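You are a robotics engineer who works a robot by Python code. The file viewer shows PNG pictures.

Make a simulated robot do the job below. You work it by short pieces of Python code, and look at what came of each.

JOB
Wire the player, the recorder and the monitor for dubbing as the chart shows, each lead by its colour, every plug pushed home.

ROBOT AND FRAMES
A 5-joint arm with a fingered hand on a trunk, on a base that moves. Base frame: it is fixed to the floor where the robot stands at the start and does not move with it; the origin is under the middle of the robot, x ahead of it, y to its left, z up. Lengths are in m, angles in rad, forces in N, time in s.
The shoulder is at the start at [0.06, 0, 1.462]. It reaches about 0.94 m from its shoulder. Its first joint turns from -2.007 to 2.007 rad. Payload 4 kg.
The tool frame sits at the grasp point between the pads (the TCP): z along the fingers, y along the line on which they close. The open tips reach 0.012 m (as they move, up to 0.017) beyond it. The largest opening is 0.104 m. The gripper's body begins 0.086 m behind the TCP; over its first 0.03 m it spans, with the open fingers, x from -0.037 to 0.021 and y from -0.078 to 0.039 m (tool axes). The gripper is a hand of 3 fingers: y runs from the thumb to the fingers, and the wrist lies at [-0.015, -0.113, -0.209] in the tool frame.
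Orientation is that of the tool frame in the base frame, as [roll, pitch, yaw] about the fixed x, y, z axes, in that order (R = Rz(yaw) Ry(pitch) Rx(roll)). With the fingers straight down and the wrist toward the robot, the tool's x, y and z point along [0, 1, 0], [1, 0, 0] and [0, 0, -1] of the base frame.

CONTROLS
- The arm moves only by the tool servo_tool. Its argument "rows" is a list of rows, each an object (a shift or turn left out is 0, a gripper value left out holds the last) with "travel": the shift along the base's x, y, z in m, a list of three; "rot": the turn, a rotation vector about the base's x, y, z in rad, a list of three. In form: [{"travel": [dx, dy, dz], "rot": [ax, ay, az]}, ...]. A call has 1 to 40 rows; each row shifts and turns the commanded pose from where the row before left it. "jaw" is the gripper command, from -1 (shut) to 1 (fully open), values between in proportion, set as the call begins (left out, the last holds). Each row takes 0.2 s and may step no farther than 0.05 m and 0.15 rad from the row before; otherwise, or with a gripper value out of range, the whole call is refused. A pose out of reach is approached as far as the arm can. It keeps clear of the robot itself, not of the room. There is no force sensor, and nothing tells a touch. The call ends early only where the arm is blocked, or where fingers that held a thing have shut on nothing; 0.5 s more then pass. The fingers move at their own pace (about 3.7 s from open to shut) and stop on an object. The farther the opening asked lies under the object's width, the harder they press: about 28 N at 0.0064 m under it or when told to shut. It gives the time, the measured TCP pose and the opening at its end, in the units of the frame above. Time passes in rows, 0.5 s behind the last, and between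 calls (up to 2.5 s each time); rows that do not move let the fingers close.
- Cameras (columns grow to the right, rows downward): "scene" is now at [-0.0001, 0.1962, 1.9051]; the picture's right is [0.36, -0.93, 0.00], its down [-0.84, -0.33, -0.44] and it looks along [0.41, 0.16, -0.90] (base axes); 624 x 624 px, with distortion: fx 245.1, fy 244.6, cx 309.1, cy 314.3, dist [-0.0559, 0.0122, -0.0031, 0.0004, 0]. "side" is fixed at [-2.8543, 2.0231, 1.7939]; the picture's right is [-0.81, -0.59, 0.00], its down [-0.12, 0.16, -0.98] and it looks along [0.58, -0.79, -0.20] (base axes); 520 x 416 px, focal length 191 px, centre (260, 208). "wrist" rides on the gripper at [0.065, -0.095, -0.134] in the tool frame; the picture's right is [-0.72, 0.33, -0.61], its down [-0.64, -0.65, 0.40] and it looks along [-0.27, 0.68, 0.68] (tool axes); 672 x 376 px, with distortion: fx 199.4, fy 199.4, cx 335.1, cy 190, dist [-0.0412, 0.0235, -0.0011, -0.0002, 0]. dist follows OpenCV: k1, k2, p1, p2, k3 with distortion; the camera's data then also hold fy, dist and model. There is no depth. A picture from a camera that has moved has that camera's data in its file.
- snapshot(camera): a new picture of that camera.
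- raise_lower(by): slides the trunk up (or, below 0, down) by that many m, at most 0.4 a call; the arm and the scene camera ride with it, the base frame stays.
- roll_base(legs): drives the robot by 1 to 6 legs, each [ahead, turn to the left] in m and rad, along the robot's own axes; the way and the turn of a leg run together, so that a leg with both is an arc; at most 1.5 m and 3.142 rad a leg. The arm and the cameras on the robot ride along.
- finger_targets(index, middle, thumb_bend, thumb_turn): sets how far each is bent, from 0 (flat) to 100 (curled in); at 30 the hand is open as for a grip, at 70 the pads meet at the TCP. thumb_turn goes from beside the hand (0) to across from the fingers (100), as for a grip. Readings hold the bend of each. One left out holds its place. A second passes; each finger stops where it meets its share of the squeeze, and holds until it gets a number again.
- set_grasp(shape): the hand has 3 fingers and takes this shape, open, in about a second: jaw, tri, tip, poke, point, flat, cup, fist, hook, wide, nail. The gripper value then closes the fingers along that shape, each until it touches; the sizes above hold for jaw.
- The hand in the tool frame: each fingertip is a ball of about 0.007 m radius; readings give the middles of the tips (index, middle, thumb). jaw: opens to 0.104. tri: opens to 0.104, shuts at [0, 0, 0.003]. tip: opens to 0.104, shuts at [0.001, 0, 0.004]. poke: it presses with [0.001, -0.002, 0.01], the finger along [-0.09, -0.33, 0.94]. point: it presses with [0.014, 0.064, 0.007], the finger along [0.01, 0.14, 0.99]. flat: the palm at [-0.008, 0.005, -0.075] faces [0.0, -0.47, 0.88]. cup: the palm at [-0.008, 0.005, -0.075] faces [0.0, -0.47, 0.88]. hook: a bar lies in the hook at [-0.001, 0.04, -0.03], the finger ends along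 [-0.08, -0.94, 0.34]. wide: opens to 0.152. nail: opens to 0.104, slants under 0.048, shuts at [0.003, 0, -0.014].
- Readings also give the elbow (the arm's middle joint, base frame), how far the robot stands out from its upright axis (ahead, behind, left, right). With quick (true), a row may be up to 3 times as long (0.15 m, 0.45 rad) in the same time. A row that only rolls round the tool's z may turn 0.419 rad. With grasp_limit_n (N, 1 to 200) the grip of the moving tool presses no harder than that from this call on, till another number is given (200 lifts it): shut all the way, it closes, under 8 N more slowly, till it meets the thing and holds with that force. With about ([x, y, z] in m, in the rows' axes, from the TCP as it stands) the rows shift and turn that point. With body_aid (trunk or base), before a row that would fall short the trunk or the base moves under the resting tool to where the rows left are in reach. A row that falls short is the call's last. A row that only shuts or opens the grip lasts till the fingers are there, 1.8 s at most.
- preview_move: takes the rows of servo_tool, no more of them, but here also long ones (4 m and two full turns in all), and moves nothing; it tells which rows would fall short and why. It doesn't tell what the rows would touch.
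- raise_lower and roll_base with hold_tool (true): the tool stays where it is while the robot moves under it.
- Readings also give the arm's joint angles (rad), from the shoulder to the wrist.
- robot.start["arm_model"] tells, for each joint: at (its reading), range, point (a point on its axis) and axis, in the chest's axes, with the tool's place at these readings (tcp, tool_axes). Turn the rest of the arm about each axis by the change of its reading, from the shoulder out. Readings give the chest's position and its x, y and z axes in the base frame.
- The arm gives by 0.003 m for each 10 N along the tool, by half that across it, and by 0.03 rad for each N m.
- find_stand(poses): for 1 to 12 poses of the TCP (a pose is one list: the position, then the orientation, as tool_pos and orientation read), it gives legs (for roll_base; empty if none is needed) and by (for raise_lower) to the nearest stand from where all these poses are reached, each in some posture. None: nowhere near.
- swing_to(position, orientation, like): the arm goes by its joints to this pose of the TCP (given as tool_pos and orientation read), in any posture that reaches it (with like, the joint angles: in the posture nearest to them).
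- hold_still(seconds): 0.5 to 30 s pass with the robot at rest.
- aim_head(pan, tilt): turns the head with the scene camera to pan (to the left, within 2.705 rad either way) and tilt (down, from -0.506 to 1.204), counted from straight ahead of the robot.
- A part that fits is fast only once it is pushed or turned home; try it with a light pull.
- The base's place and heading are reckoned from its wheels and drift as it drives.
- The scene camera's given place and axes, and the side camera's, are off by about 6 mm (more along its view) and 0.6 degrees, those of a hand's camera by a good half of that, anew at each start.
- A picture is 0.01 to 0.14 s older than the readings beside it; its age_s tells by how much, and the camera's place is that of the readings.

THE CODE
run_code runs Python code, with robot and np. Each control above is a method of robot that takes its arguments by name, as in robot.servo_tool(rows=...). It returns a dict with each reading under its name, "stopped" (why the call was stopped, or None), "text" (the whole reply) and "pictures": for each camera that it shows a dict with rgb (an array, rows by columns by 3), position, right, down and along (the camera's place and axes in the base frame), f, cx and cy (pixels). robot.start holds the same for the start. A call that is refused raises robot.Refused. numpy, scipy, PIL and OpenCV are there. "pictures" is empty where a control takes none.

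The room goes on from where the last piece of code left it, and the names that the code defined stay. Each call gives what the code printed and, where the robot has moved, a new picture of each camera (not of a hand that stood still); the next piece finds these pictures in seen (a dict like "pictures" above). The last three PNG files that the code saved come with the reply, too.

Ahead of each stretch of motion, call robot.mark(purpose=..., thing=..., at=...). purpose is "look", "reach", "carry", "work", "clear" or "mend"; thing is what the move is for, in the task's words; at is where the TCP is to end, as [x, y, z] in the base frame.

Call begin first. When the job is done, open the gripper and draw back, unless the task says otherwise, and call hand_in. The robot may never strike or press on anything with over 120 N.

Request:
begin()

```text
The code runs in /workdir/runs/start0.
time: 0.0
tool_pos: [0.3108, -0.1392, 1.0211]
orientation: [2.658, -0.044, 0.982]
gripper_width: 0.1036
shape: jaw
bend: [30.0, 30.0, 30.0, 97.0]
fingertips: [[0.006, 0.0582, 0.0031], [-0.0105, 0.0593, 0.0041], [-0.0002, -0.0593, 0.0023]]
joint angles: [0.567, 1.621, 0.0, 2.4, 0.0, -2.011, 0.049]
elbow: [0.3449, -0.1838, 1.4054]
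trunk travel left (down, up): [-0.975, 0.015]
robot x, y, heading: [0.0023, -0.0019, -0.001]
stands out: [0.429, 0.286, 0.326, 0.326]
chest position: [-0.0004, -0.0001, 1.4619]
chest axes: [[1.0, 0.0, 0.0], [0.0, 1.0, 0.0], [0.0, 0.0, 1.0]]
head pan, tilt: [0.372, 1.121]
at 0 s; pictures: scene, wrist, side
```

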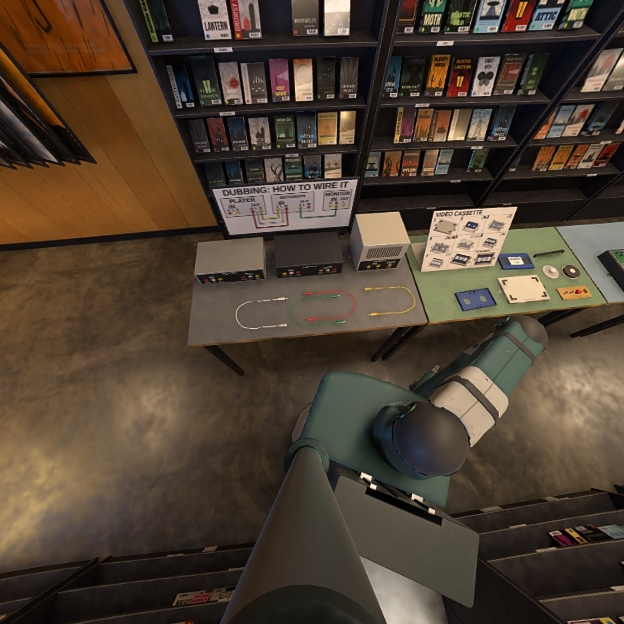

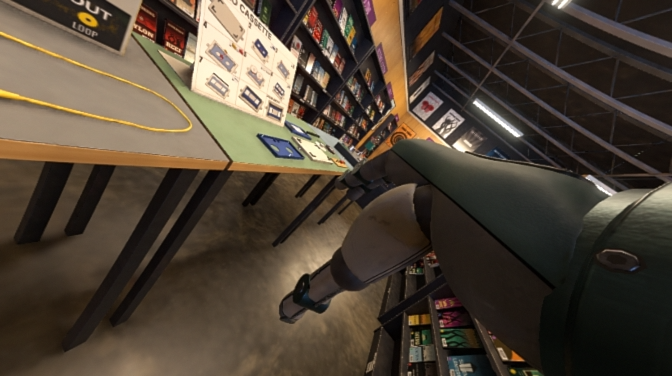

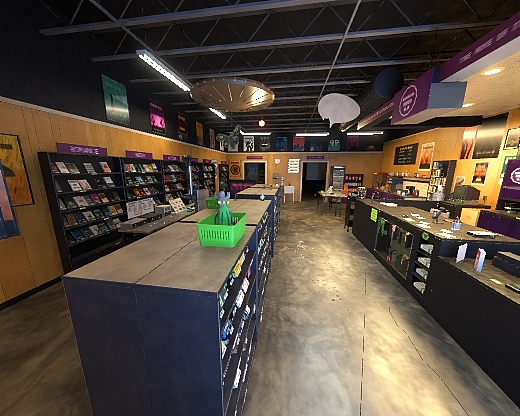

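```python
import cv2, json
from PIL import Image
print(robot.start.keys())
for k,v in robot.start.items():
    if k not in('pictures',): print(k, v)
P=robot.start['pictures']
for k,v in P.items(): print(k,{a:b for a,b in v.items() if a!='rgb'})
def crop(img,x0,y0,x1,y1,s,name):
    im=Image.fromarray(np.asarray(img).astype('uint8')).crop((x0,y0,x1,y1)).resize((int((x1-x0)*s),int((y1-y0)*s)),Image.LANCZOS); im.save(name)
crop(P['scene']['rgb'],180,170,440,360,5,'a.png')
crop(P['scene']['rgb'],205,175,365,245,8,'b.png')
```

```text
dict_keys(['stopped', 'text', 'time', 'tool_pos', 'orientation', 'gripper_width', 'shape', 'bend', 'fingertips', 'joint angles', 'elbow', 'trunk travel left (down, up)', 'robot x, y, heading', 'stands out', 'chest position', 'chest axes', 'head pan, tilt', 'pictures', 'arm_model'])
stopped None
text time: 0.0
tool_pos: [0.3108, -0.1392, 1.0211]
orientation: [2.658, -0.044, 0.982]
gripper_width: 0.1036
shape: jaw
bend: [30.0, 30.0, 30.0, 97.0]
fingertips: [[0.006, 0.0582, 0.0031], [-0.0105, 0.0593, 0.0041], [-0.0002, -0.0593, 0.0023]]
joint angles: [0.567, 1.621, 0.0, 2.4, 0.0, -2.011, 0.049]
elbow: [0.3449, -0.1838, 1.4054]
trunk travel left (down, up): [-0.975, 0.015]
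robot x, y, heading: [0.0023, -0.0019, -0.001]
stands out: [0.429, 0.286, 0.326, 0.326]
chest position: [-0.0004, -0.0001, 1.4619]
chest axes: [[1.0, 0.0, 0.0], [0.0, 1.0, 0.0], [0.0, 0.0, 1.0]]
head pan, tilt: [0.372, 1.121]
time 0.0
tool_pos [0.3108, -0.1392, 1.0211]
orientation [2.658, -0.044, 0.982]
gripper_width 0.1036
shape jaw
bend [30.0, 30.0, 30.0, 97.0]
fingertips [[0.006, 0.0582, 0.0031], [-0.0105, 0.0593, 0.0041], [-0.0002, -0.0593, 0.0023]]
joint angles [0.567, 1.621, 0.0, 2.4, 0.0, -2.011, 0.049]
elbow [0.3449, -0.1838, 1.4054]
trunk travel left (down, up) [-0.975, 0.015]
robot x, y, heading [0.0023, -0.0019, -0.001]
stands out [0.429, 0.286, 0.326, 0.326]
chest position [-0.0004, -0.0001, 1.4619]
chest axes [[1.0, 0.0, 0.0], [0.0, 1.0, 0.0], [0.0, 0.0, 1.0]]
head pan, tilt [0.372, 1.121]
arm_model {'at': [0.56688, 1.62176, 0.0, 2.39913, 0.0, -2.0101, 0.04939], 'range': [[-1.95477, 1.95477], [-0.31416, 2.70526], [0.0, 0.0], [0.03491, 2.56563], [0.0, 0.0], [-2.00713, 2.00713], [-3.00197, 3.00197]], 'point': [[0.06, 0.0, -0.0999], [0.06, 0.0, 0.0001], [0.1457, -0.0546, -0.0051], [0.3443, -0.181, -0.0545], [0.2906, -0.1469, -0.1557], [0.1339, -0.0471, -0.3095], [0.1874, -0.0811, -0.3393]], 'axis': [[0.0, 0.0, -1.0], [0.5371, 0.8435, 0.0], [0.0, 0.0, 0.0], [0.5371, 0.8435, 0.0], [0.0, 0.0, 0.0], [0.5371, 0.8435, 0.0], [0.7632, -0.4859, -0.426]], 'slides': [False, False, False, False, False, False, False], 'tcp': [0.3102, -0.1394, -0.441], 'tool_axes': [[0.5542, 0.8312, 0.0447], [0.7247, -0.5082, 0.4652], [0.4094, -0.2254, -0.8841]]}
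scene {'position': array([-1.0000e-04,  1.9620e-01,  1.9051e+00]), 'right': array([ 0.3631, -0.9318,  0.    ]), 'down': array([-0.8388, -0.3269, -0.4353]), 'along': array([ 0.4056,  0.1581, -0.9003]), 'f': 245.1, 'cx': 309.1, 'cy': 314.3, 'fy': 244.6, 'dist': array([-0.0559,  0.0122, -0.0031,  0.0004,  0.    ]), 'model': 'radial', 'age_s': 0.111}
wrist {'position': array([ 0.2217, -0.0086,  1.0987]), 'right': array([-0.4134, -0.6253,  0.6619]), 'down': array([-0.6627, -0.2919, -0.6896]), 'along': array([ 0.6244, -0.7237, -0.2938]), 'f': 199.4, 'cx': 335.1, 'cy': 190.0, 'fy': 199.4, 'dist': array([-0.0412,  0.0235, -0.0011, -0.0002,  0.    ]), 'model': 'radial', 'age_s': 0.101}
side {'position': array([-2.8543,  2.0231,  1.7939]), 'right': array([-0.8063, -0.5915,  0.    ]), 'down': array([-0.1209,  0.1648, -0.9789]), 'along': array([ 0.579 , -0.7893, -0.2044]), 'f': 191.0, 'cx': 260.0, 'cy': 208.0, 'age_s': 0.109}
at 0 s; pictures: a.png, b.png
```

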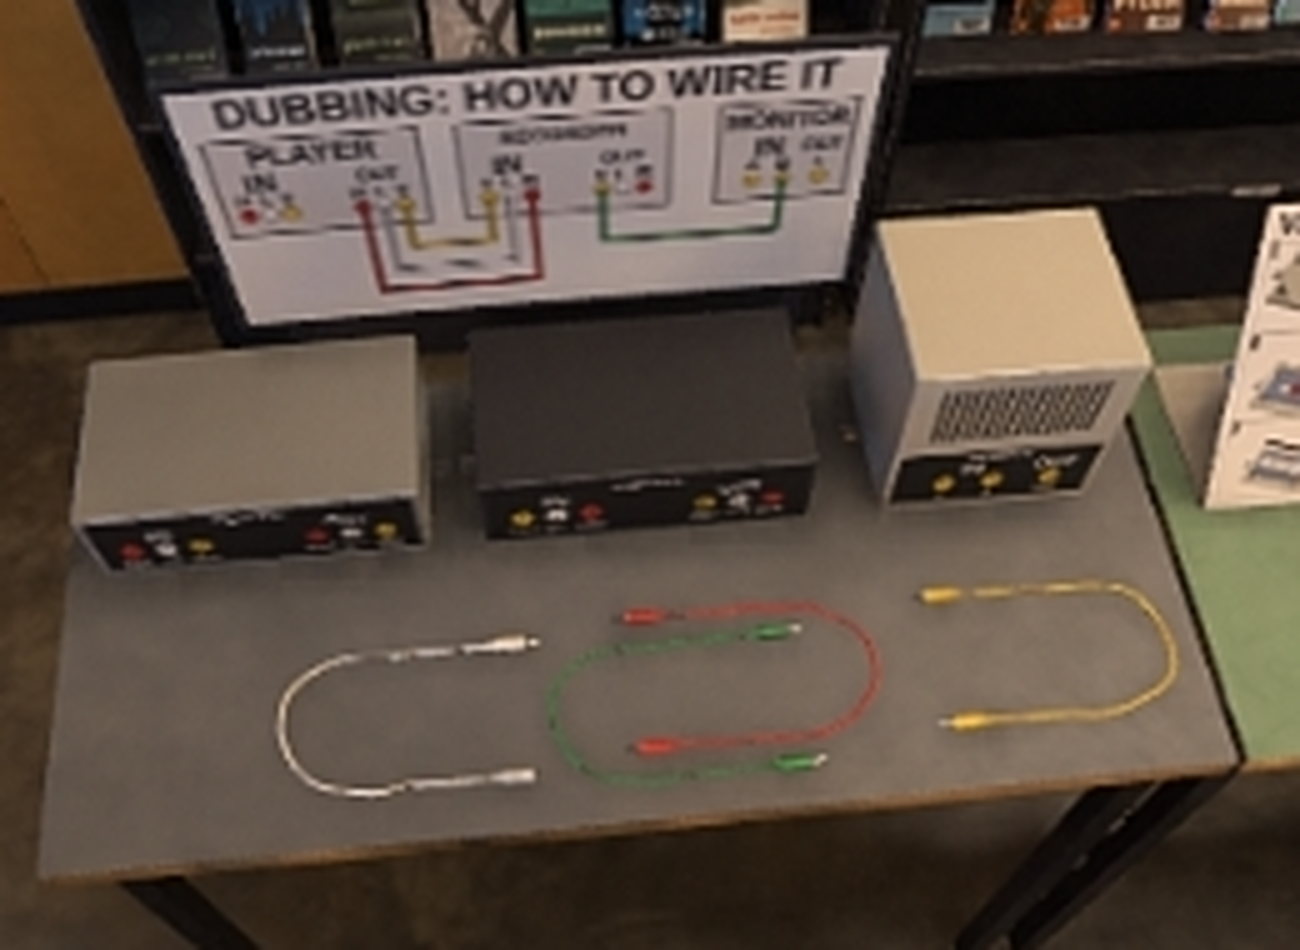

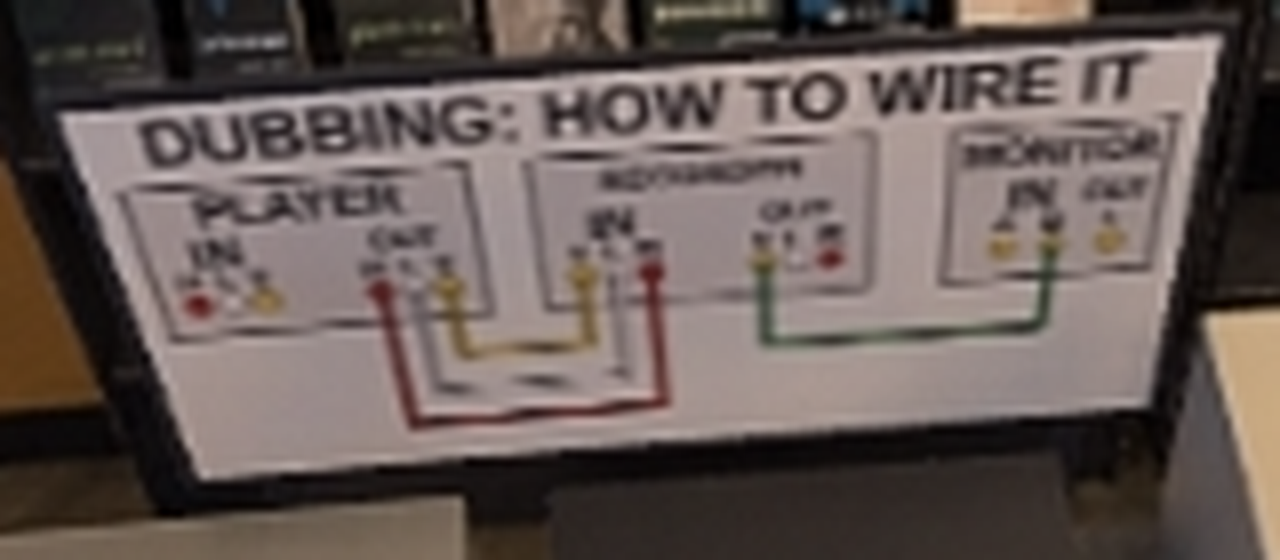

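```python
from scipy.spatial.transform import Rotation as Rot
from scipy.optimize import least_squares
np.set_printoptions(precision=4,suppress=True,linewidth=160)
def KD(c):
    K=np.array([[c['f'],0,c['cx']],[0,c.get('fy',c['f']),c['cy']],[0,0,1.]]); return K,np.array(c.get('dist',np.zeros(5)),float)
def RC(c):
    M=np.array([c['right'],c['down'],c['along']],float).T
    u,s,vt=np.linalg.svd(M); return u@vt
def ray(c,u,v):
    K,D=KD(c)
    p=cv2.undistortPointsIter(np.array([[[u,v]]],float),K,D,None,None,(3,100,1e-10))[0,0]
    d=RC(c)@np.array([p[0],p[1],1]); return np.array(c['position'],float),d/np.linalg.norm(d)
def proj(c,Pw):
    K,D=KD(c); Pw=np.atleast_2d(Pw).astype(float)
    q=(Pw-c['position'])@RC(c)
    return cv2.projectPoints(q,np.zeros(3),np.zeros(3),K,D)[0][:,0]
def onz(c,u,v,z):
    o,d=ray(c,u,v); return o+d*(z-o[2])/d[2]
def tri(obs):
    A=np.zeros((3,3));b=np.zeros(3);R=[]
    for c,u,v in obs:
        o,d=ray(c,u,v);M=np.eye(3)-np.outer(d,d);A+=M;b+=M@o;R.append((o,M))
    p=np.linalg.solve(A,b); return p,[float(np.linalg.norm(M@(p-o))) for o,M in R]
def gcrop(c,x0,y0,x1,y1,s,name,step=10,pts=None,gam=1.0):
    img=c['rgb'] if isinstance(c,dict) else c
    img=(255*(np.asarray(img)/255.)**gam).astype('uint8')
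    im=np.array(Image.fromarray(img).crop((x0,y0,x1,y1)).resize((int((x1-x0)*s),int((y1-y0)*s)),Image.BICUBIC))
    for x in range((x0+step-1)//step*step,x1,step):
        X=int((x-x0+.5)*s); cv2.line(im,(X,0),(X,8),(0,255,255),1); cv2.putText(im,str(x),(X-12,20),0,0.4,(0,255,255),1)
        for y in range((y0+step-1)//step*step,y1,step):
            cv2.circle(im,(X,int((y-y0+.5)*s)),1,(0,255,255),-1)
    for y in range((y0+step-1)//step*step,y1,step):
        Y=int((y-y0+.5)*s); cv2.line(im,(0,Y),(8,Y),(0,255,255),1); cv2.putText(im,str(y),(10,Y+4),0,0.4,(0,255,255),1)
    if pts is not None:
        for u,v in pts: cv2.drawMarker(im,(int((u-x0+.5)*s),int((v-y0+.5)*s)),(255,0,255),cv2.MARKER_CROSS,9,1)
    Image.fromarray(im).save(name)
S0=P['scene'];W0=P['wrist']
gcrop(S0,340,230,540,340,6,'a.png')
gcrop(W0,0,0,360,200,3.5,'b.png',step=20)
```

```text
at 0 s; pictures: a.png, b.png
```

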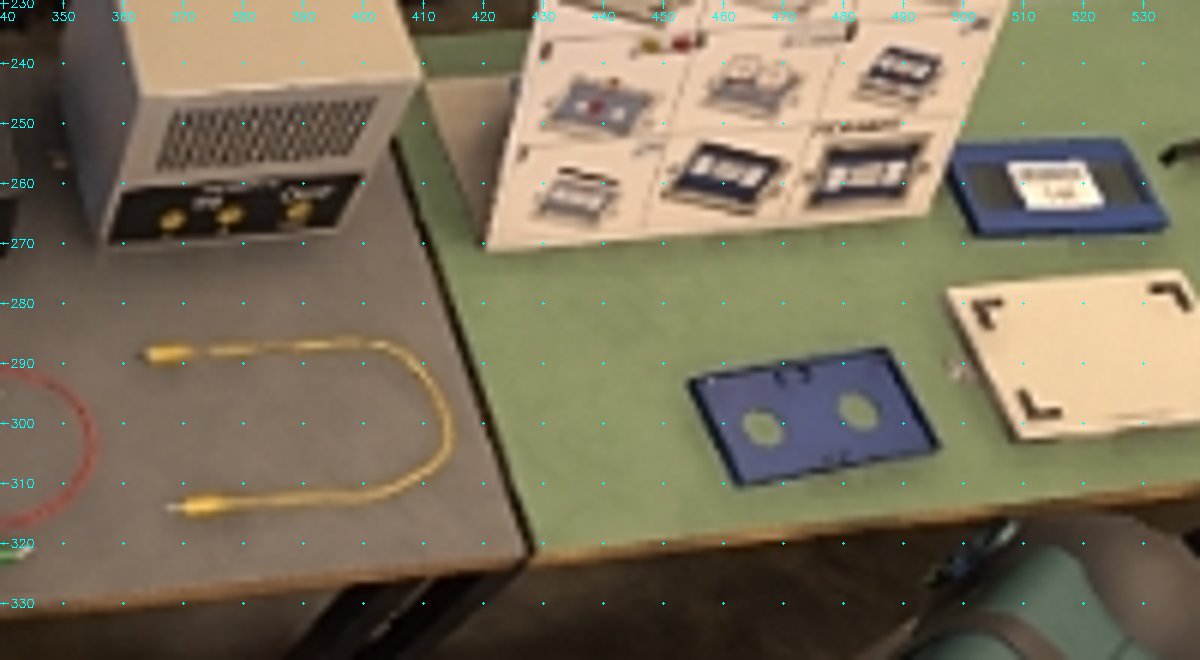

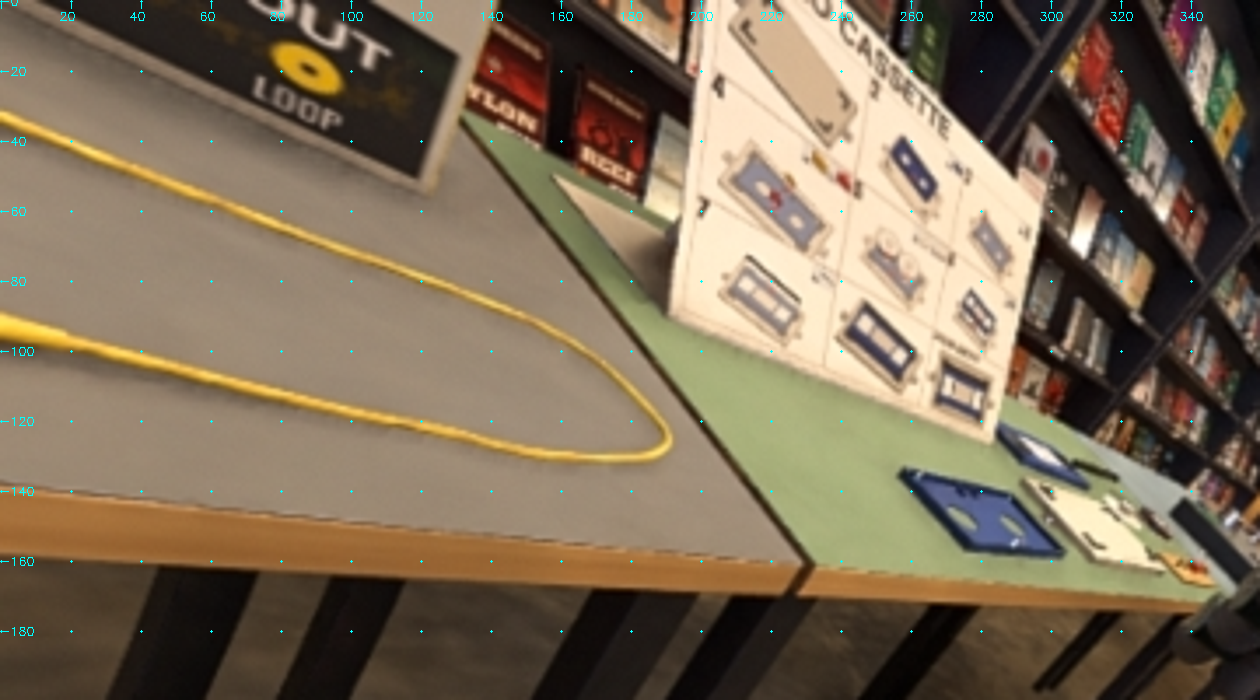

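```python
for n,a,b in [('corner',(426.5,321),(228,160.5)),('out',(389,264.8),(87.5,19.5)),('moncorner',(395.7,268.2),(122,55)),('signL',(420.3,271.2),(191,89)),('signR',(494,265),(283,126))]:
    print(n,tri([(S0,*a),(W0,*b)]))
def topview(c,z,x0,x1,y0,y1,res,name,gam=1.0,step=0.05):
    xs=np.arange(x1,x0,-res);ys=np.arange(y1,y0,-res)
    X,Y=np.meshgrid(xs,ys,indexing='ij');Pw=np.stack([X.ravel(),Y.ravel(),np.full(X.size,z)],1)
    uv=proj(c,Pw).reshape(*X.shape,2).astype('float32')
    im=cv2.remap(np.asarray(c['rgb']).astype('uint8'),uv[...,0],uv[...,1],cv2.INTER_CUBIC)
    im=(255*(im/255.)**gam).astype('uint8')
    for x in np.arange(np.ceil(x0/step)*step,x1,step):
        r=int((x1-x)/res);cv2.putText(im,'%.2f'%x,(0,r+4),0,.4,(0,255,255))
        for y in np.arange(np.ceil(y0/step)*step,y1,step): cv2.circle(im,(int((y1-y)/res),r),1,(0,255,255),-1)
    for y in np.arange(np.ceil(y0/step)*step,y1,step): cv2.putText(im,'%.2f'%y,(int((y1-y)/res)-15,12),0,.4,(0,255,255))
    Image.fromarray(im).save(name)
```

```text
corner (array([ 0.641 , -0.1559,  0.8552]), [0.0034751486777726335, 0.0034751486777726878])
out (array([0.8599, 0.0964, 0.9004]), [0.0007175435969539848, 0.0007175435969539244])
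moncorner (array([0.8817, 0.0543, 0.8654]), [2.593855467185991e-05, 2.593855467188205e-05])
signL (array([ 0.9081, -0.0703,  0.8685]), [0.000187152917356942, 0.00018715291735699188])
signR (array([ 1.0953, -0.4383,  0.8725]), [0.0003340427586096787, 0.00033404275860982404])
at 0 s; pictures: none, as the robot has not moved
```

```python
topview(S0,0.862,0.1,1.2,-0.3,1.2,0.0012,'a.png',step=0.1)
gcrop(S0,185,230,425,355,5.5,'b.png')
for n,a in [('FL',(188,345.5)),('FR',(426.5,321))]: print(n,onz(S0,*a,0.862))
```

```text
FL [0.1241 0.8317 0.862 ]
FR [ 0.6374 -0.1501  0.862 ]
at 0 s; pictures: a.png, b.png
```

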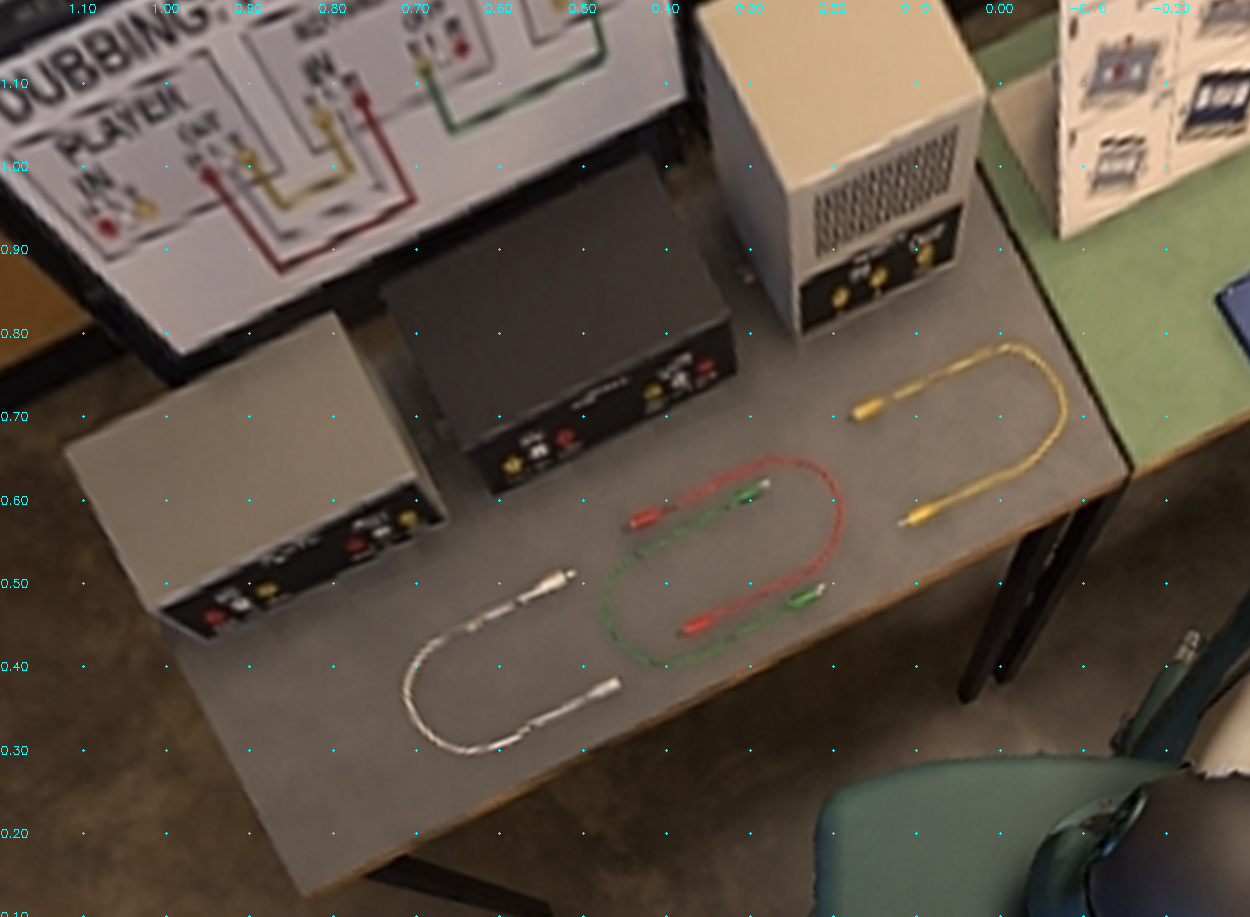

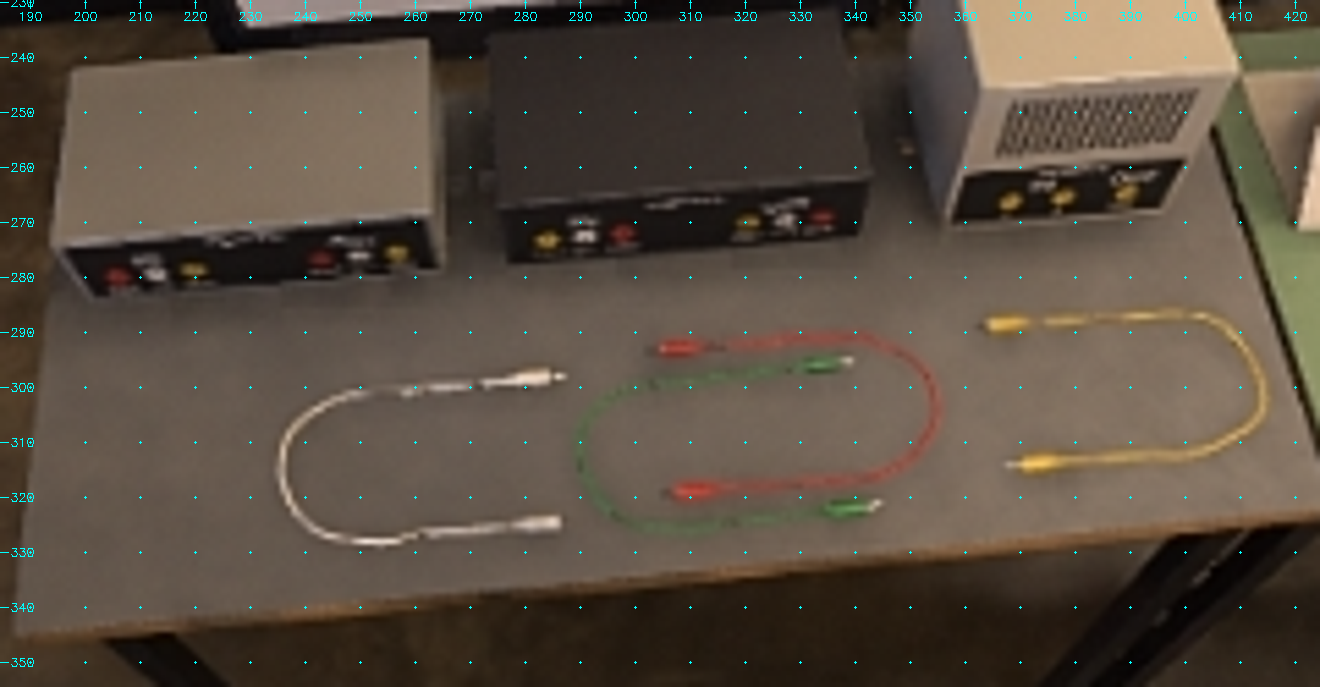

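```python
gcrop(W0,260,130,440,340,5,'a.png',step=20,gam=0.5)
gcrop(S0,380,300,560,420,6,'b.png',step=20,gam=0.6)
gcrop(P['side'],180,160,280,260,8,'c.png',step=20,gam=0.7)
AM=robot.start['arm_model']
q0=np.array(AM['at']);JP=np.array(AM['point']);JA=np.array(AM['axis']);JR=np.array(AM['range'])
T0=np.array(AM['tool_axes']).T
u_,s_,vt_=np.linalg.svd(T0);T0=u_@vt_
print(T0, Rot.from_euler('xyz',robot.start['orientation']).as_matrix())
def fk(q):
    R=np.eye(3);t=np.zeros(3);pts=[]
    for i in (0,1,3,5,6):
        pts.append(R@JP[i]+t)
        Ri=Rot.from_rotvec(JA[i]/np.linalg.norm(JA[i])*(q[i]-q0[i])).as_matrix()
        t=R@(JP[i]-Ri@JP[i])+t;R=R@Ri
    return R@np.array(AM['tcp'])+t,R@T0,np.array(pts)
print(fk(np.zeros(7)))
print('roll axis tool',T0.T@JA[6],'wrist',T0.T@(JP[5]-AM['tcp']),T0.T@(JP[6]-AM['tcp']))
import inspect
print([m for m in dir(robot) if not m.startswith('_')])
```

```text
[[ 0.5542  0.7248  0.4094]
 [ 0.8312 -0.5082 -0.2254]
 [ 0.0447  0.4652 -0.8841]] [[ 0.5548  0.7249  0.4083]
 [ 0.8308 -0.5087 -0.2258]
 [ 0.044   0.4645 -0.8845]]
(array([0.0953, 0.0151, 0.9296]), array([[ 0.0001, -0.7985,  0.6019],
       [ 1.    ,  0.0001, -0.    ],
       [-0.    ,  0.6019,  0.7985]]), array([[ 0.06  ,  0.    , -0.0999],
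       [ 0.06  ,  0.    ,  0.0001],
       [ 0.0974,  0.    ,  0.3395],
       [ 0.06  , -0.    ,  0.6942],
       [ 0.0599,  0.    ,  0.7642]]))
roll axis tool [0.     0.6019 0.7986] wrist [-0.0151 -0.1135 -0.2092] [-0.015  -0.0713 -0.1533]
['Refused', 'start']
at 0 s; pictures: a.png, b.png, c.png
```

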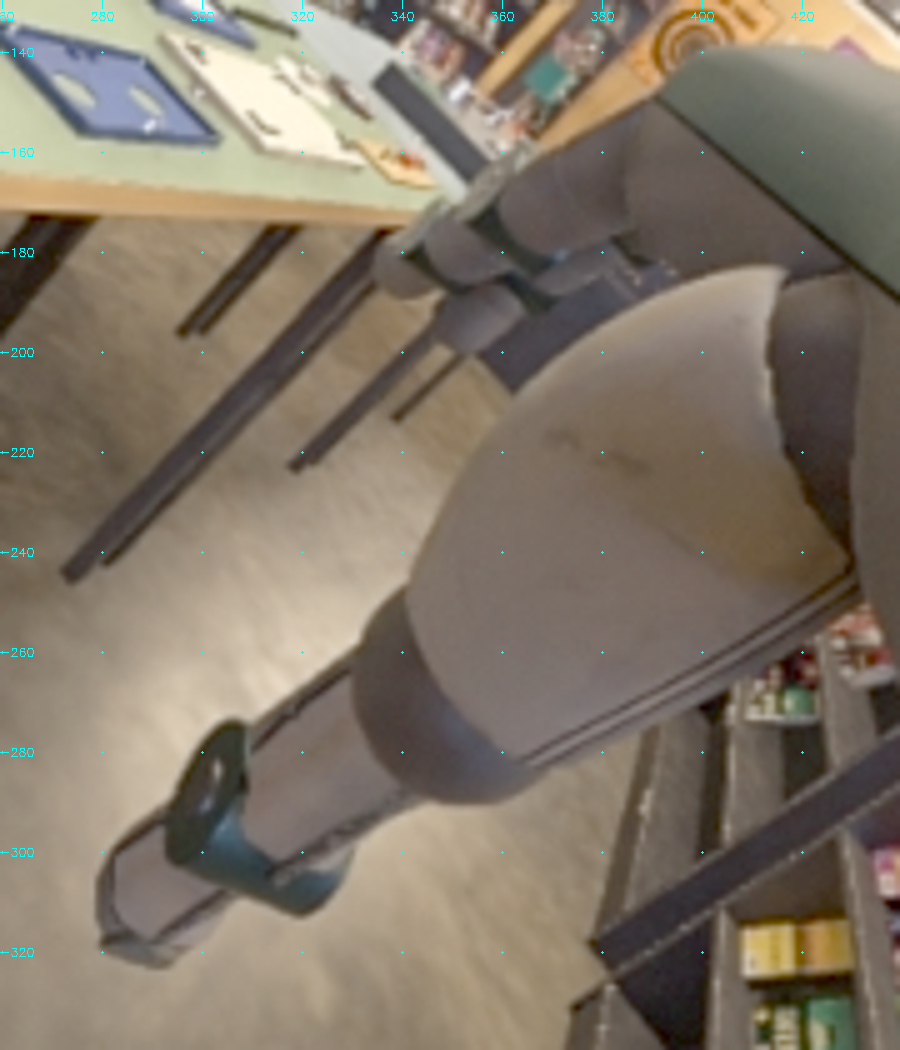

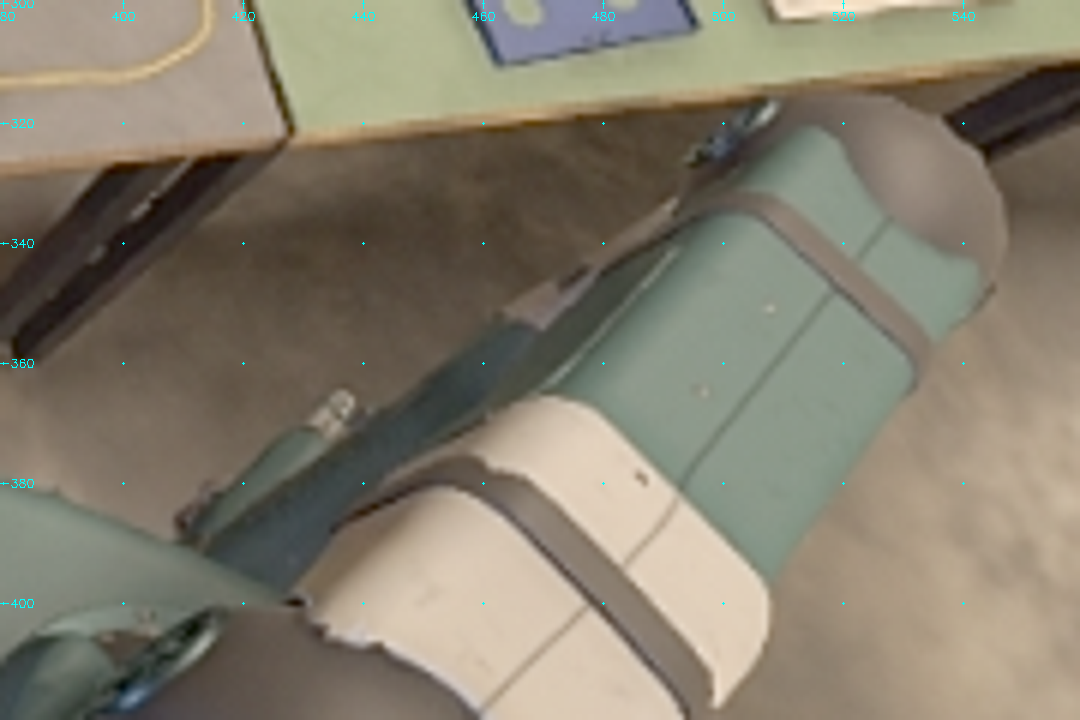

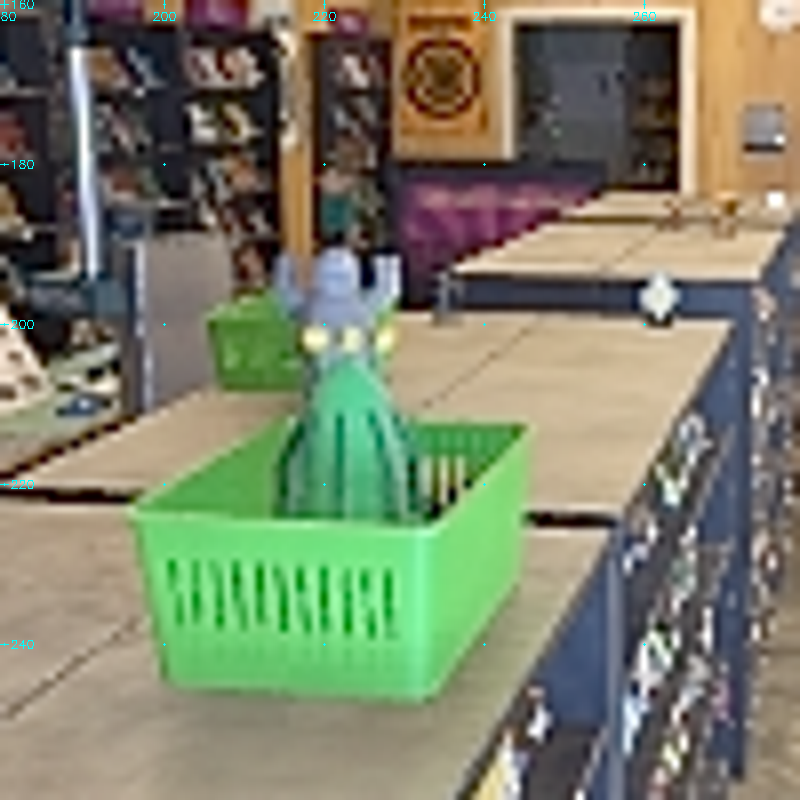

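```python
A0=np.arctan2(0.6374-0.1241,0.8317+0.1501); print(A0)
RT=Rot.from_euler('z',A0).as_matrix()   # table axes (u,v,z) in base
def T2B(p): return RT@np.asarray(p,float)
def B2T(p): return RT.T@np.asarray(p,float)
LOG=[]
def keep(r):
    global last
    last=r; LOG.append({k:v for k,v in r.items() if k!='pictures'}); return r
keep(robot.start)
robot.mark(purpose='reach',thing='red lead, far plug',at=T2B([0.71,0.11,0.87]).tolist())
r=keep(robot.roll_base(legs=[[0,A0+0.08],[0.15,0]]))
print(r['text'],r['pictures'].keys())
```

```text
0.4817327620578249
time: 3.3
tool_pos: [0.4603, 0.1421, 1.0216]
orientation: [2.658, -0.043, 1.575]
gripper_width: 0.1034
shape: jaw
bend: [30.0, 30.0, 30.0, 97.0]
fingertips: [[0.006, 0.0582, 0.0031], [-0.0105, 0.0593, 0.0041], [-0.0002, -0.0593, 0.0023]]
joint angles: [0.565, 1.621, 0.0, 2.4, 0.0, -2.011, 0.049]
elbow: [0.5102, 0.1244, 1.405]
trunk travel left (down, up): [-0.975, 0.015]
robot x, y, heading: [0.1225, 0.0856, 0.593]
stands out: [0.43, 0.286, 0.326, 0.326]
chest position: [0.1235, 0.0844, 1.4629]
chest axes: [[0.8298, 0.5581, -0.0014], [-0.5581, 0.8298, 0.0], [0.0011, 0.0008, 1.0]]
head pan, tilt: [0.372, 1.121] dict_keys([])
at 3 s; pictures: scene, wrist, side
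```

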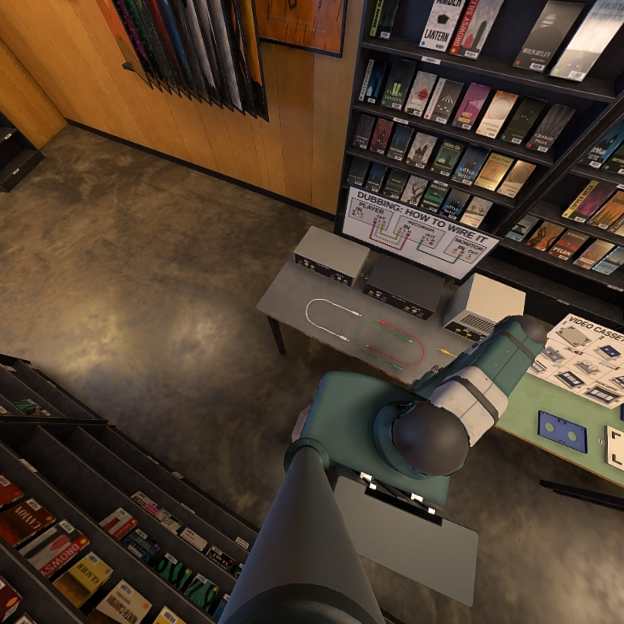

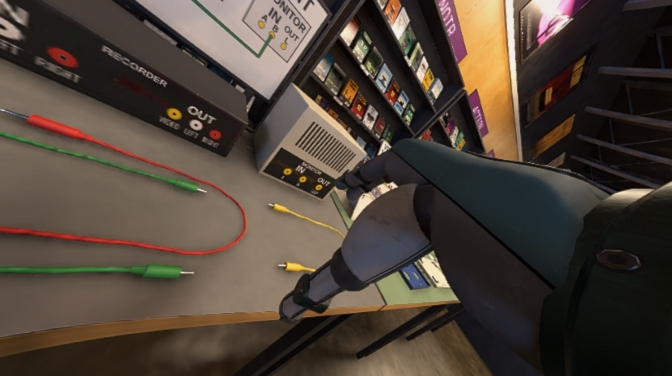

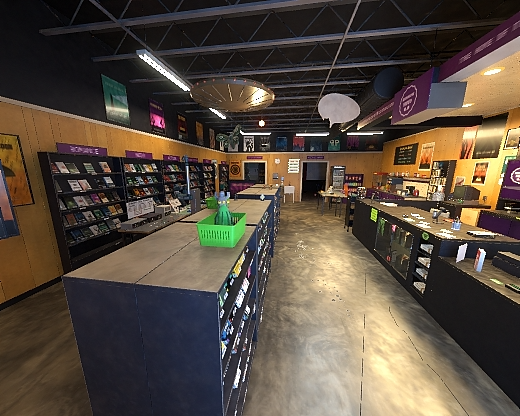

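```python
import time
r=robot.snapshot(camera='wrist'); print(r.keys()); print(r['text'])
def snap(cam,n=4):
    ims=[]
    for i in range(n):
        r=robot.snapshot(camera=cam); c=dict(r['pictures'][cam]); ims.append(c['rgb'].astype(float))
    c['rgb']=np.mean(ims,0).round().astype('uint8'); c['fl']=np.mean(ims,0); c['sd']=float(np.std(ims,0).mean())
    c['rd']={k:v for k,v in (r if 'tool_pos' in r else last).items() if k!='pictures'}
    return c
W1=snap('wrist');S1=snap('scene');print(W1['sd'],S1['sd'],W1['rd']['time'])
gcrop(W1,110,245,210,300,12,'a.png')
gcrop(W1,0,30,240,200,5,'b.png',step=20,gam=0.8)
gcrop(W1,200,0,350,220,5,'c.png',step=20,gam=0.8)
```

```text
dict_keys(['stopped', 'text', 'taken', 'pictures'])
taken
2.902238125453388 0.6041845529094337 3.3
at 3 s; pictures: a.png, b.png, c.png
```

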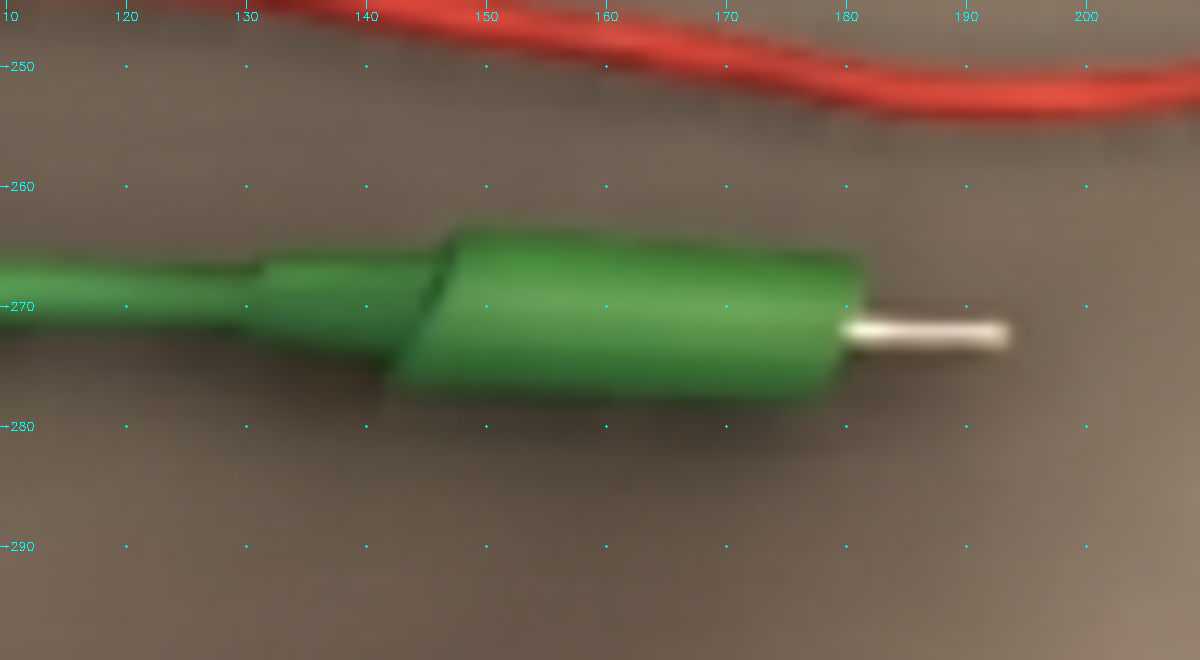

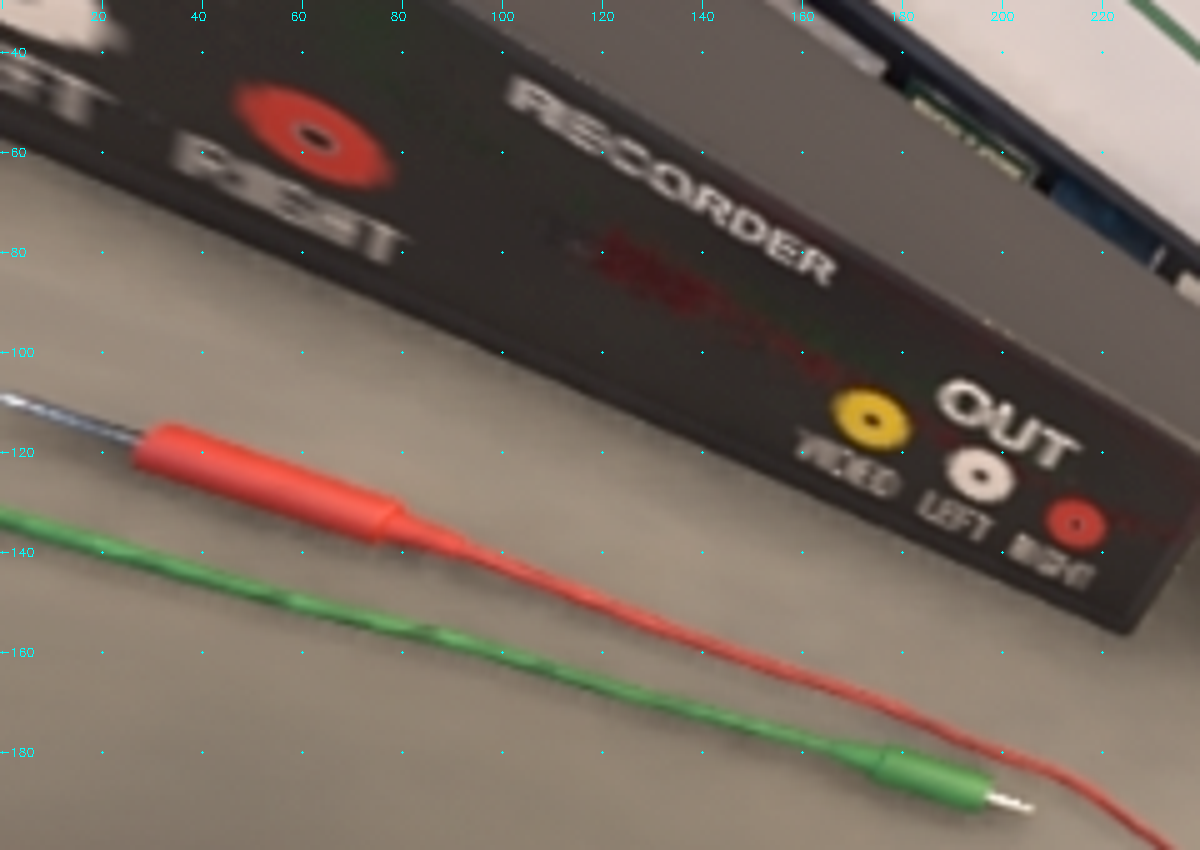

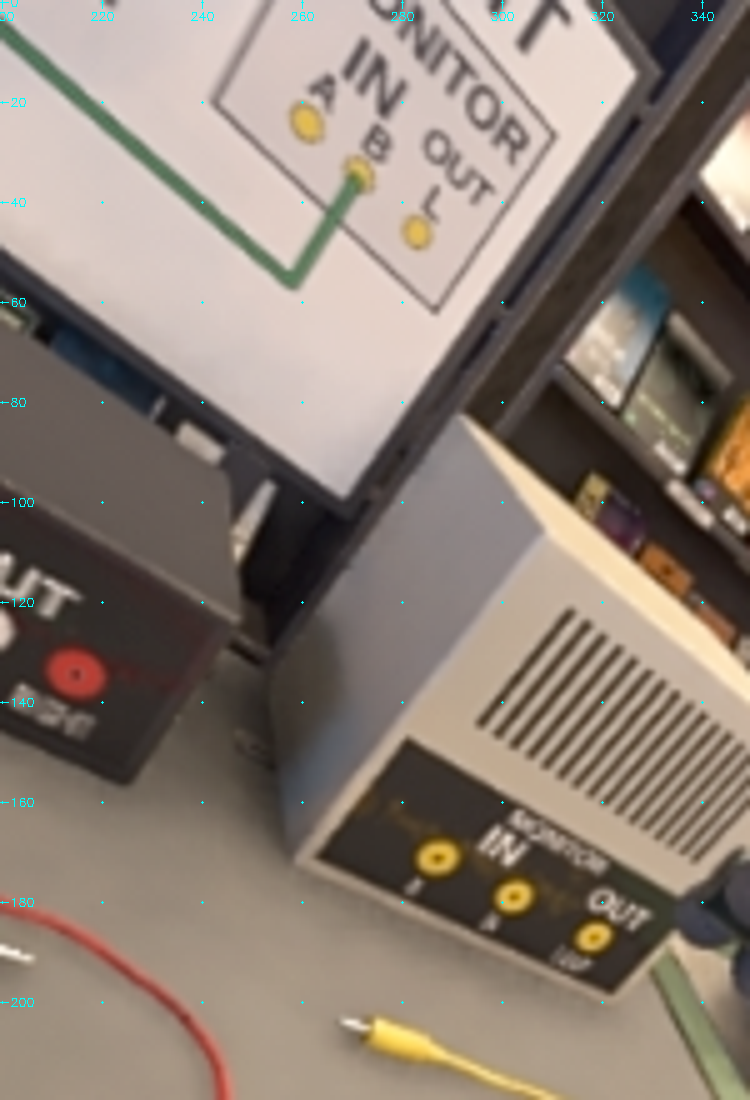

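```python
z=0.868
pts=[B2T(onz(W1,*p,z)) for p in [(193.5,272.4),(179.8,272),(145.3,270.3),(130.5,269.3)]]
print(np.array(pts),np.linalg.norm(np.diff(pts,axis=0),axis=1))
def diam(c,a,b,P0,d):
    out=0
    for p in (a,b):
        o,rr=ray(c,*p); n=np.cross(rr,d);n/=np.linalg.norm(n); out+=abs(n@(P0-o))
    return out
d=T2B([0,1,0])
print(diam(W1,(162,264.3),(162,277.7),onz(W1,162,271,z),d),diam(W1,(120,266.2),(120,271.6),onz(W1,120,269,z),d),diam(W1,(142,265.6),(142,274.7),onz(W1,142,270,z),d),diam(W1,(187,270.8),(187,273.9),onz(W1,187,272.3,z),d))
pts=[B2T(onz(W1,*p,z)) for p in [(0,109.3),(29,118),(77,134),(92,139)]]
print(np.array(pts),np.linalg.norm(np.diff(pts,axis=0),axis=1))
for n,a,b in [('recR',(297.7,272),(62.8,57)),('recOV',(320.3,270),(173.8,113.4)),('recOR',(333.8,269),(214.7,134.3)),('monA',(368.1,266.2),(287,171.2)),('monB',(377.6,265.4),(302.3,178.8)),('monL',(389.2,264.7),(318.4,187)),('montop',(363,245.5),(309.5,106)),('monbot',(356.5,271),(258.5,171.5)),('rectop',(342.5,261.5),(247,124)),('recbot',(341,272.5),(225,156.5))]:
    p,e=tri([(S0,*a),(W1,*b)]);print(n,B2T(p),e[0])
gcrop(S1,270,180,520,400,5,'a.png',step=20,gam=0.8)
```

```text
[[ 0.5186 -0.0349  0.868 ]
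 [ 0.5178 -0.0222  0.868 ]
 [ 0.5168  0.0056  0.868 ]
 [ 0.5169  0.0159  0.868 ]] [0.0128 0.0278 0.0103]
0.012158640257686048 0.004352845341656161 0.007792411082162236 0.003034704996474849
[[0.6851 0.1508 0.868 ]
 [0.6865 0.1382 0.868 ]
 [0.6869 0.11   0.868 ]
 [0.6873 0.0992 0.868 ]] [0.0127 0.0282 0.0108]
recR [0.8085 0.1589 0.8982] 0.008926853953373753
recOV [0.8155 0.0432 0.893 ] 0.006312638685162844
recOR [ 0.8168 -0.0272  0.8916] 0.004632596991454964
monA [ 0.8161 -0.2073  0.892 ] 0.001445575148095411
monB [ 0.8141 -0.257   0.8939] 0.0005359782080219404
monL [ 0.8109 -0.3168  0.8958] 0.00047969192481245315
montop [ 0.81   -0.1455  1.06  ] 0.0018007852809731814
monbot [ 0.8219 -0.152   0.8514] 0.004649922562450232
rectop [ 0.8171 -0.066   0.9473] 0.00348272855837877
recbot [ 0.8194 -0.0682  0.8524] 0.005479739955704773
at 3 s; pictures: a.png
```

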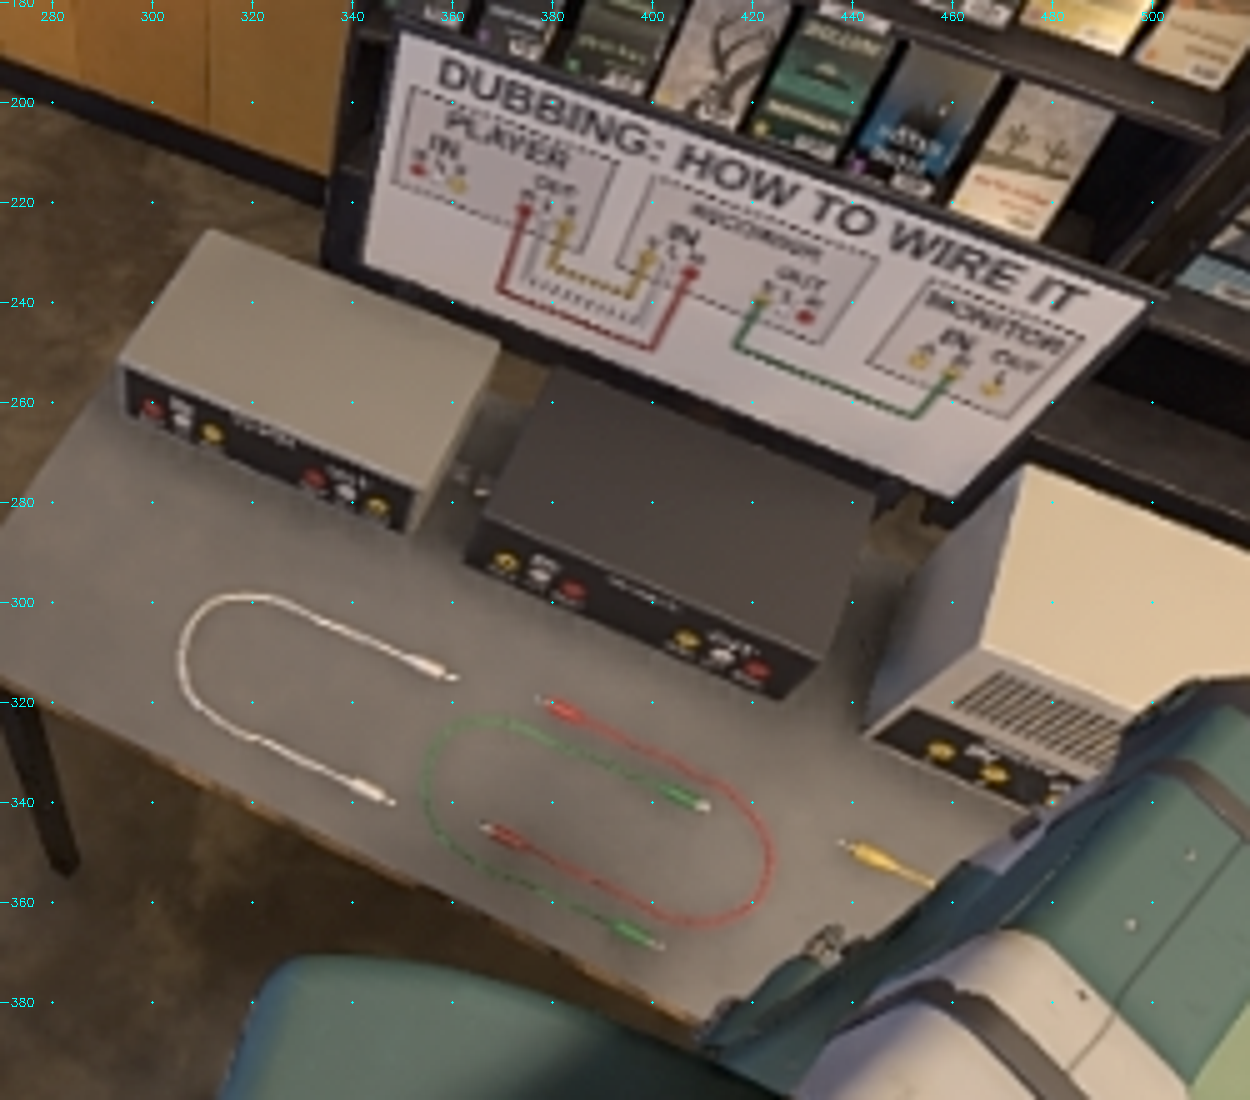

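```python
IDX=[0,1,3,5,6]
def chest(rd=None):
    rd=rd or last
    C=np.array(rd['chest axes']).T;u,s,vt=np.linalg.svd(C);return np.array(rd['chest position']),u@vt
def pose(rd=None):
    rd=rd or last
    return np.array(rd['tool_pos']),Rot.from_euler('xyz',rd['orientation']).as_matrix()
def q7(q): 
    o=np.zeros(7);o[IDX]=q;return o
def fkw(q,ch=None):
    c,C=ch or chest();p,R,pts=fk(q7(q));return c+C@p,C@R,pts@C.T+c
def qnow(): return np.array(last['joint angles'])[IDX]
def unit(v): v=np.asarray(v,float);return v/np.linalg.norm(v)
def ik(ct,Pw,at,aw,q=None,ch=None):
    q=np.array([0,1.2,1.2,0.4,0]) if q is None else q
    def f(q):
        p,R,_=fkw(q,ch);return np.r_[p+R@ct-Pw,0.2*(R@unit(at)-unit(aw))]
    lo,hi=JR[IDX].T
    s=least_squares(f,np.clip(q,lo+1e-4,hi-1e-4),bounds=(lo,hi),xtol=1e-12,ftol=1e-12,gtol=1e-12)
    return s.x,np.linalg.norm(s.fun)
def ikpr(ct,Pw,pitch,roll,q,ch=None):
    def mk(x): return np.array([x[0],x[1],x[2],pitch-x[1]-x[2],roll])
    def f(x):
        p,R,_=fkw(mk(x),ch);return p+R@ct-Pw
    s=least_squares(f,q[:3],xtol=1e-12,ftol=1e-12,gtol=1e-12);return mk(s.x),np.linalg.norm(s.fun)
p,R,_=fkw(qnow());print(p-pose()[0],Rot.from_matrix(R@pose()[1].T).as_rotvec())
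U=T2B([1,0,0]);V=T2B([0,1,0]);Z=np.array([0,0,1.])
c,C=chest();print('shoulder',B2T(c+C@[0.06,0,0]))
for dz in (0,-0.1,-0.2,-0.3):
    ch=(c+[0,0,dz],C)
    q,e=ik(np.array([0,0,0.004]),T2B([0.70,0.12,0.86]),[0,1,0],U,ch=ch)
    p,R,_=fkw(q,ch);d=R.T@V
    q2,e2=ik(np.array([0,0,0.004]),T2B([0.79,0.159,0.895]),d,U,q=q+[0,0,0,.5,1.5],ch=ch)
    print(dz,q,round(e,4),d,q2,round(e2,4))
```

```text
[-0.002  -0.0001  0.0003] [ 0.0006 -0.0005  0.0018]
shoulder [0.2082 0.0242 1.4628]
0 [-0.0386  1.5734  1.5501 -0.6377  0.1867] 0.0 [ 0.9936 -0.      0.1131] [-0.062   1.5951  1.0117  0.4415  1.8121] 0.0
-0.1 [-0.0386  1.2805  1.8337 -0.6284  0.1867] 0.0 [0.9936 0.     0.1131] [-0.062   1.3034  1.2997  0.4452  1.8121] 0.0
-0.2 [-0.0386  0.9879  2.0357 -0.5377  0.1868] 0.0 [0.9936 0.     0.1131] [-0.062   1.056   1.4629  0.5295  1.8121] 0.0
-0.3 [-0.0386  0.6935  2.1589 -0.3666  0.1868] 0.0 [0.9936 0.     0.1131] [-0.062   0.8423  1.5335  0.6725  1.8121] 0.0
at 3 s; pictures: none, as the robot has not moved
```

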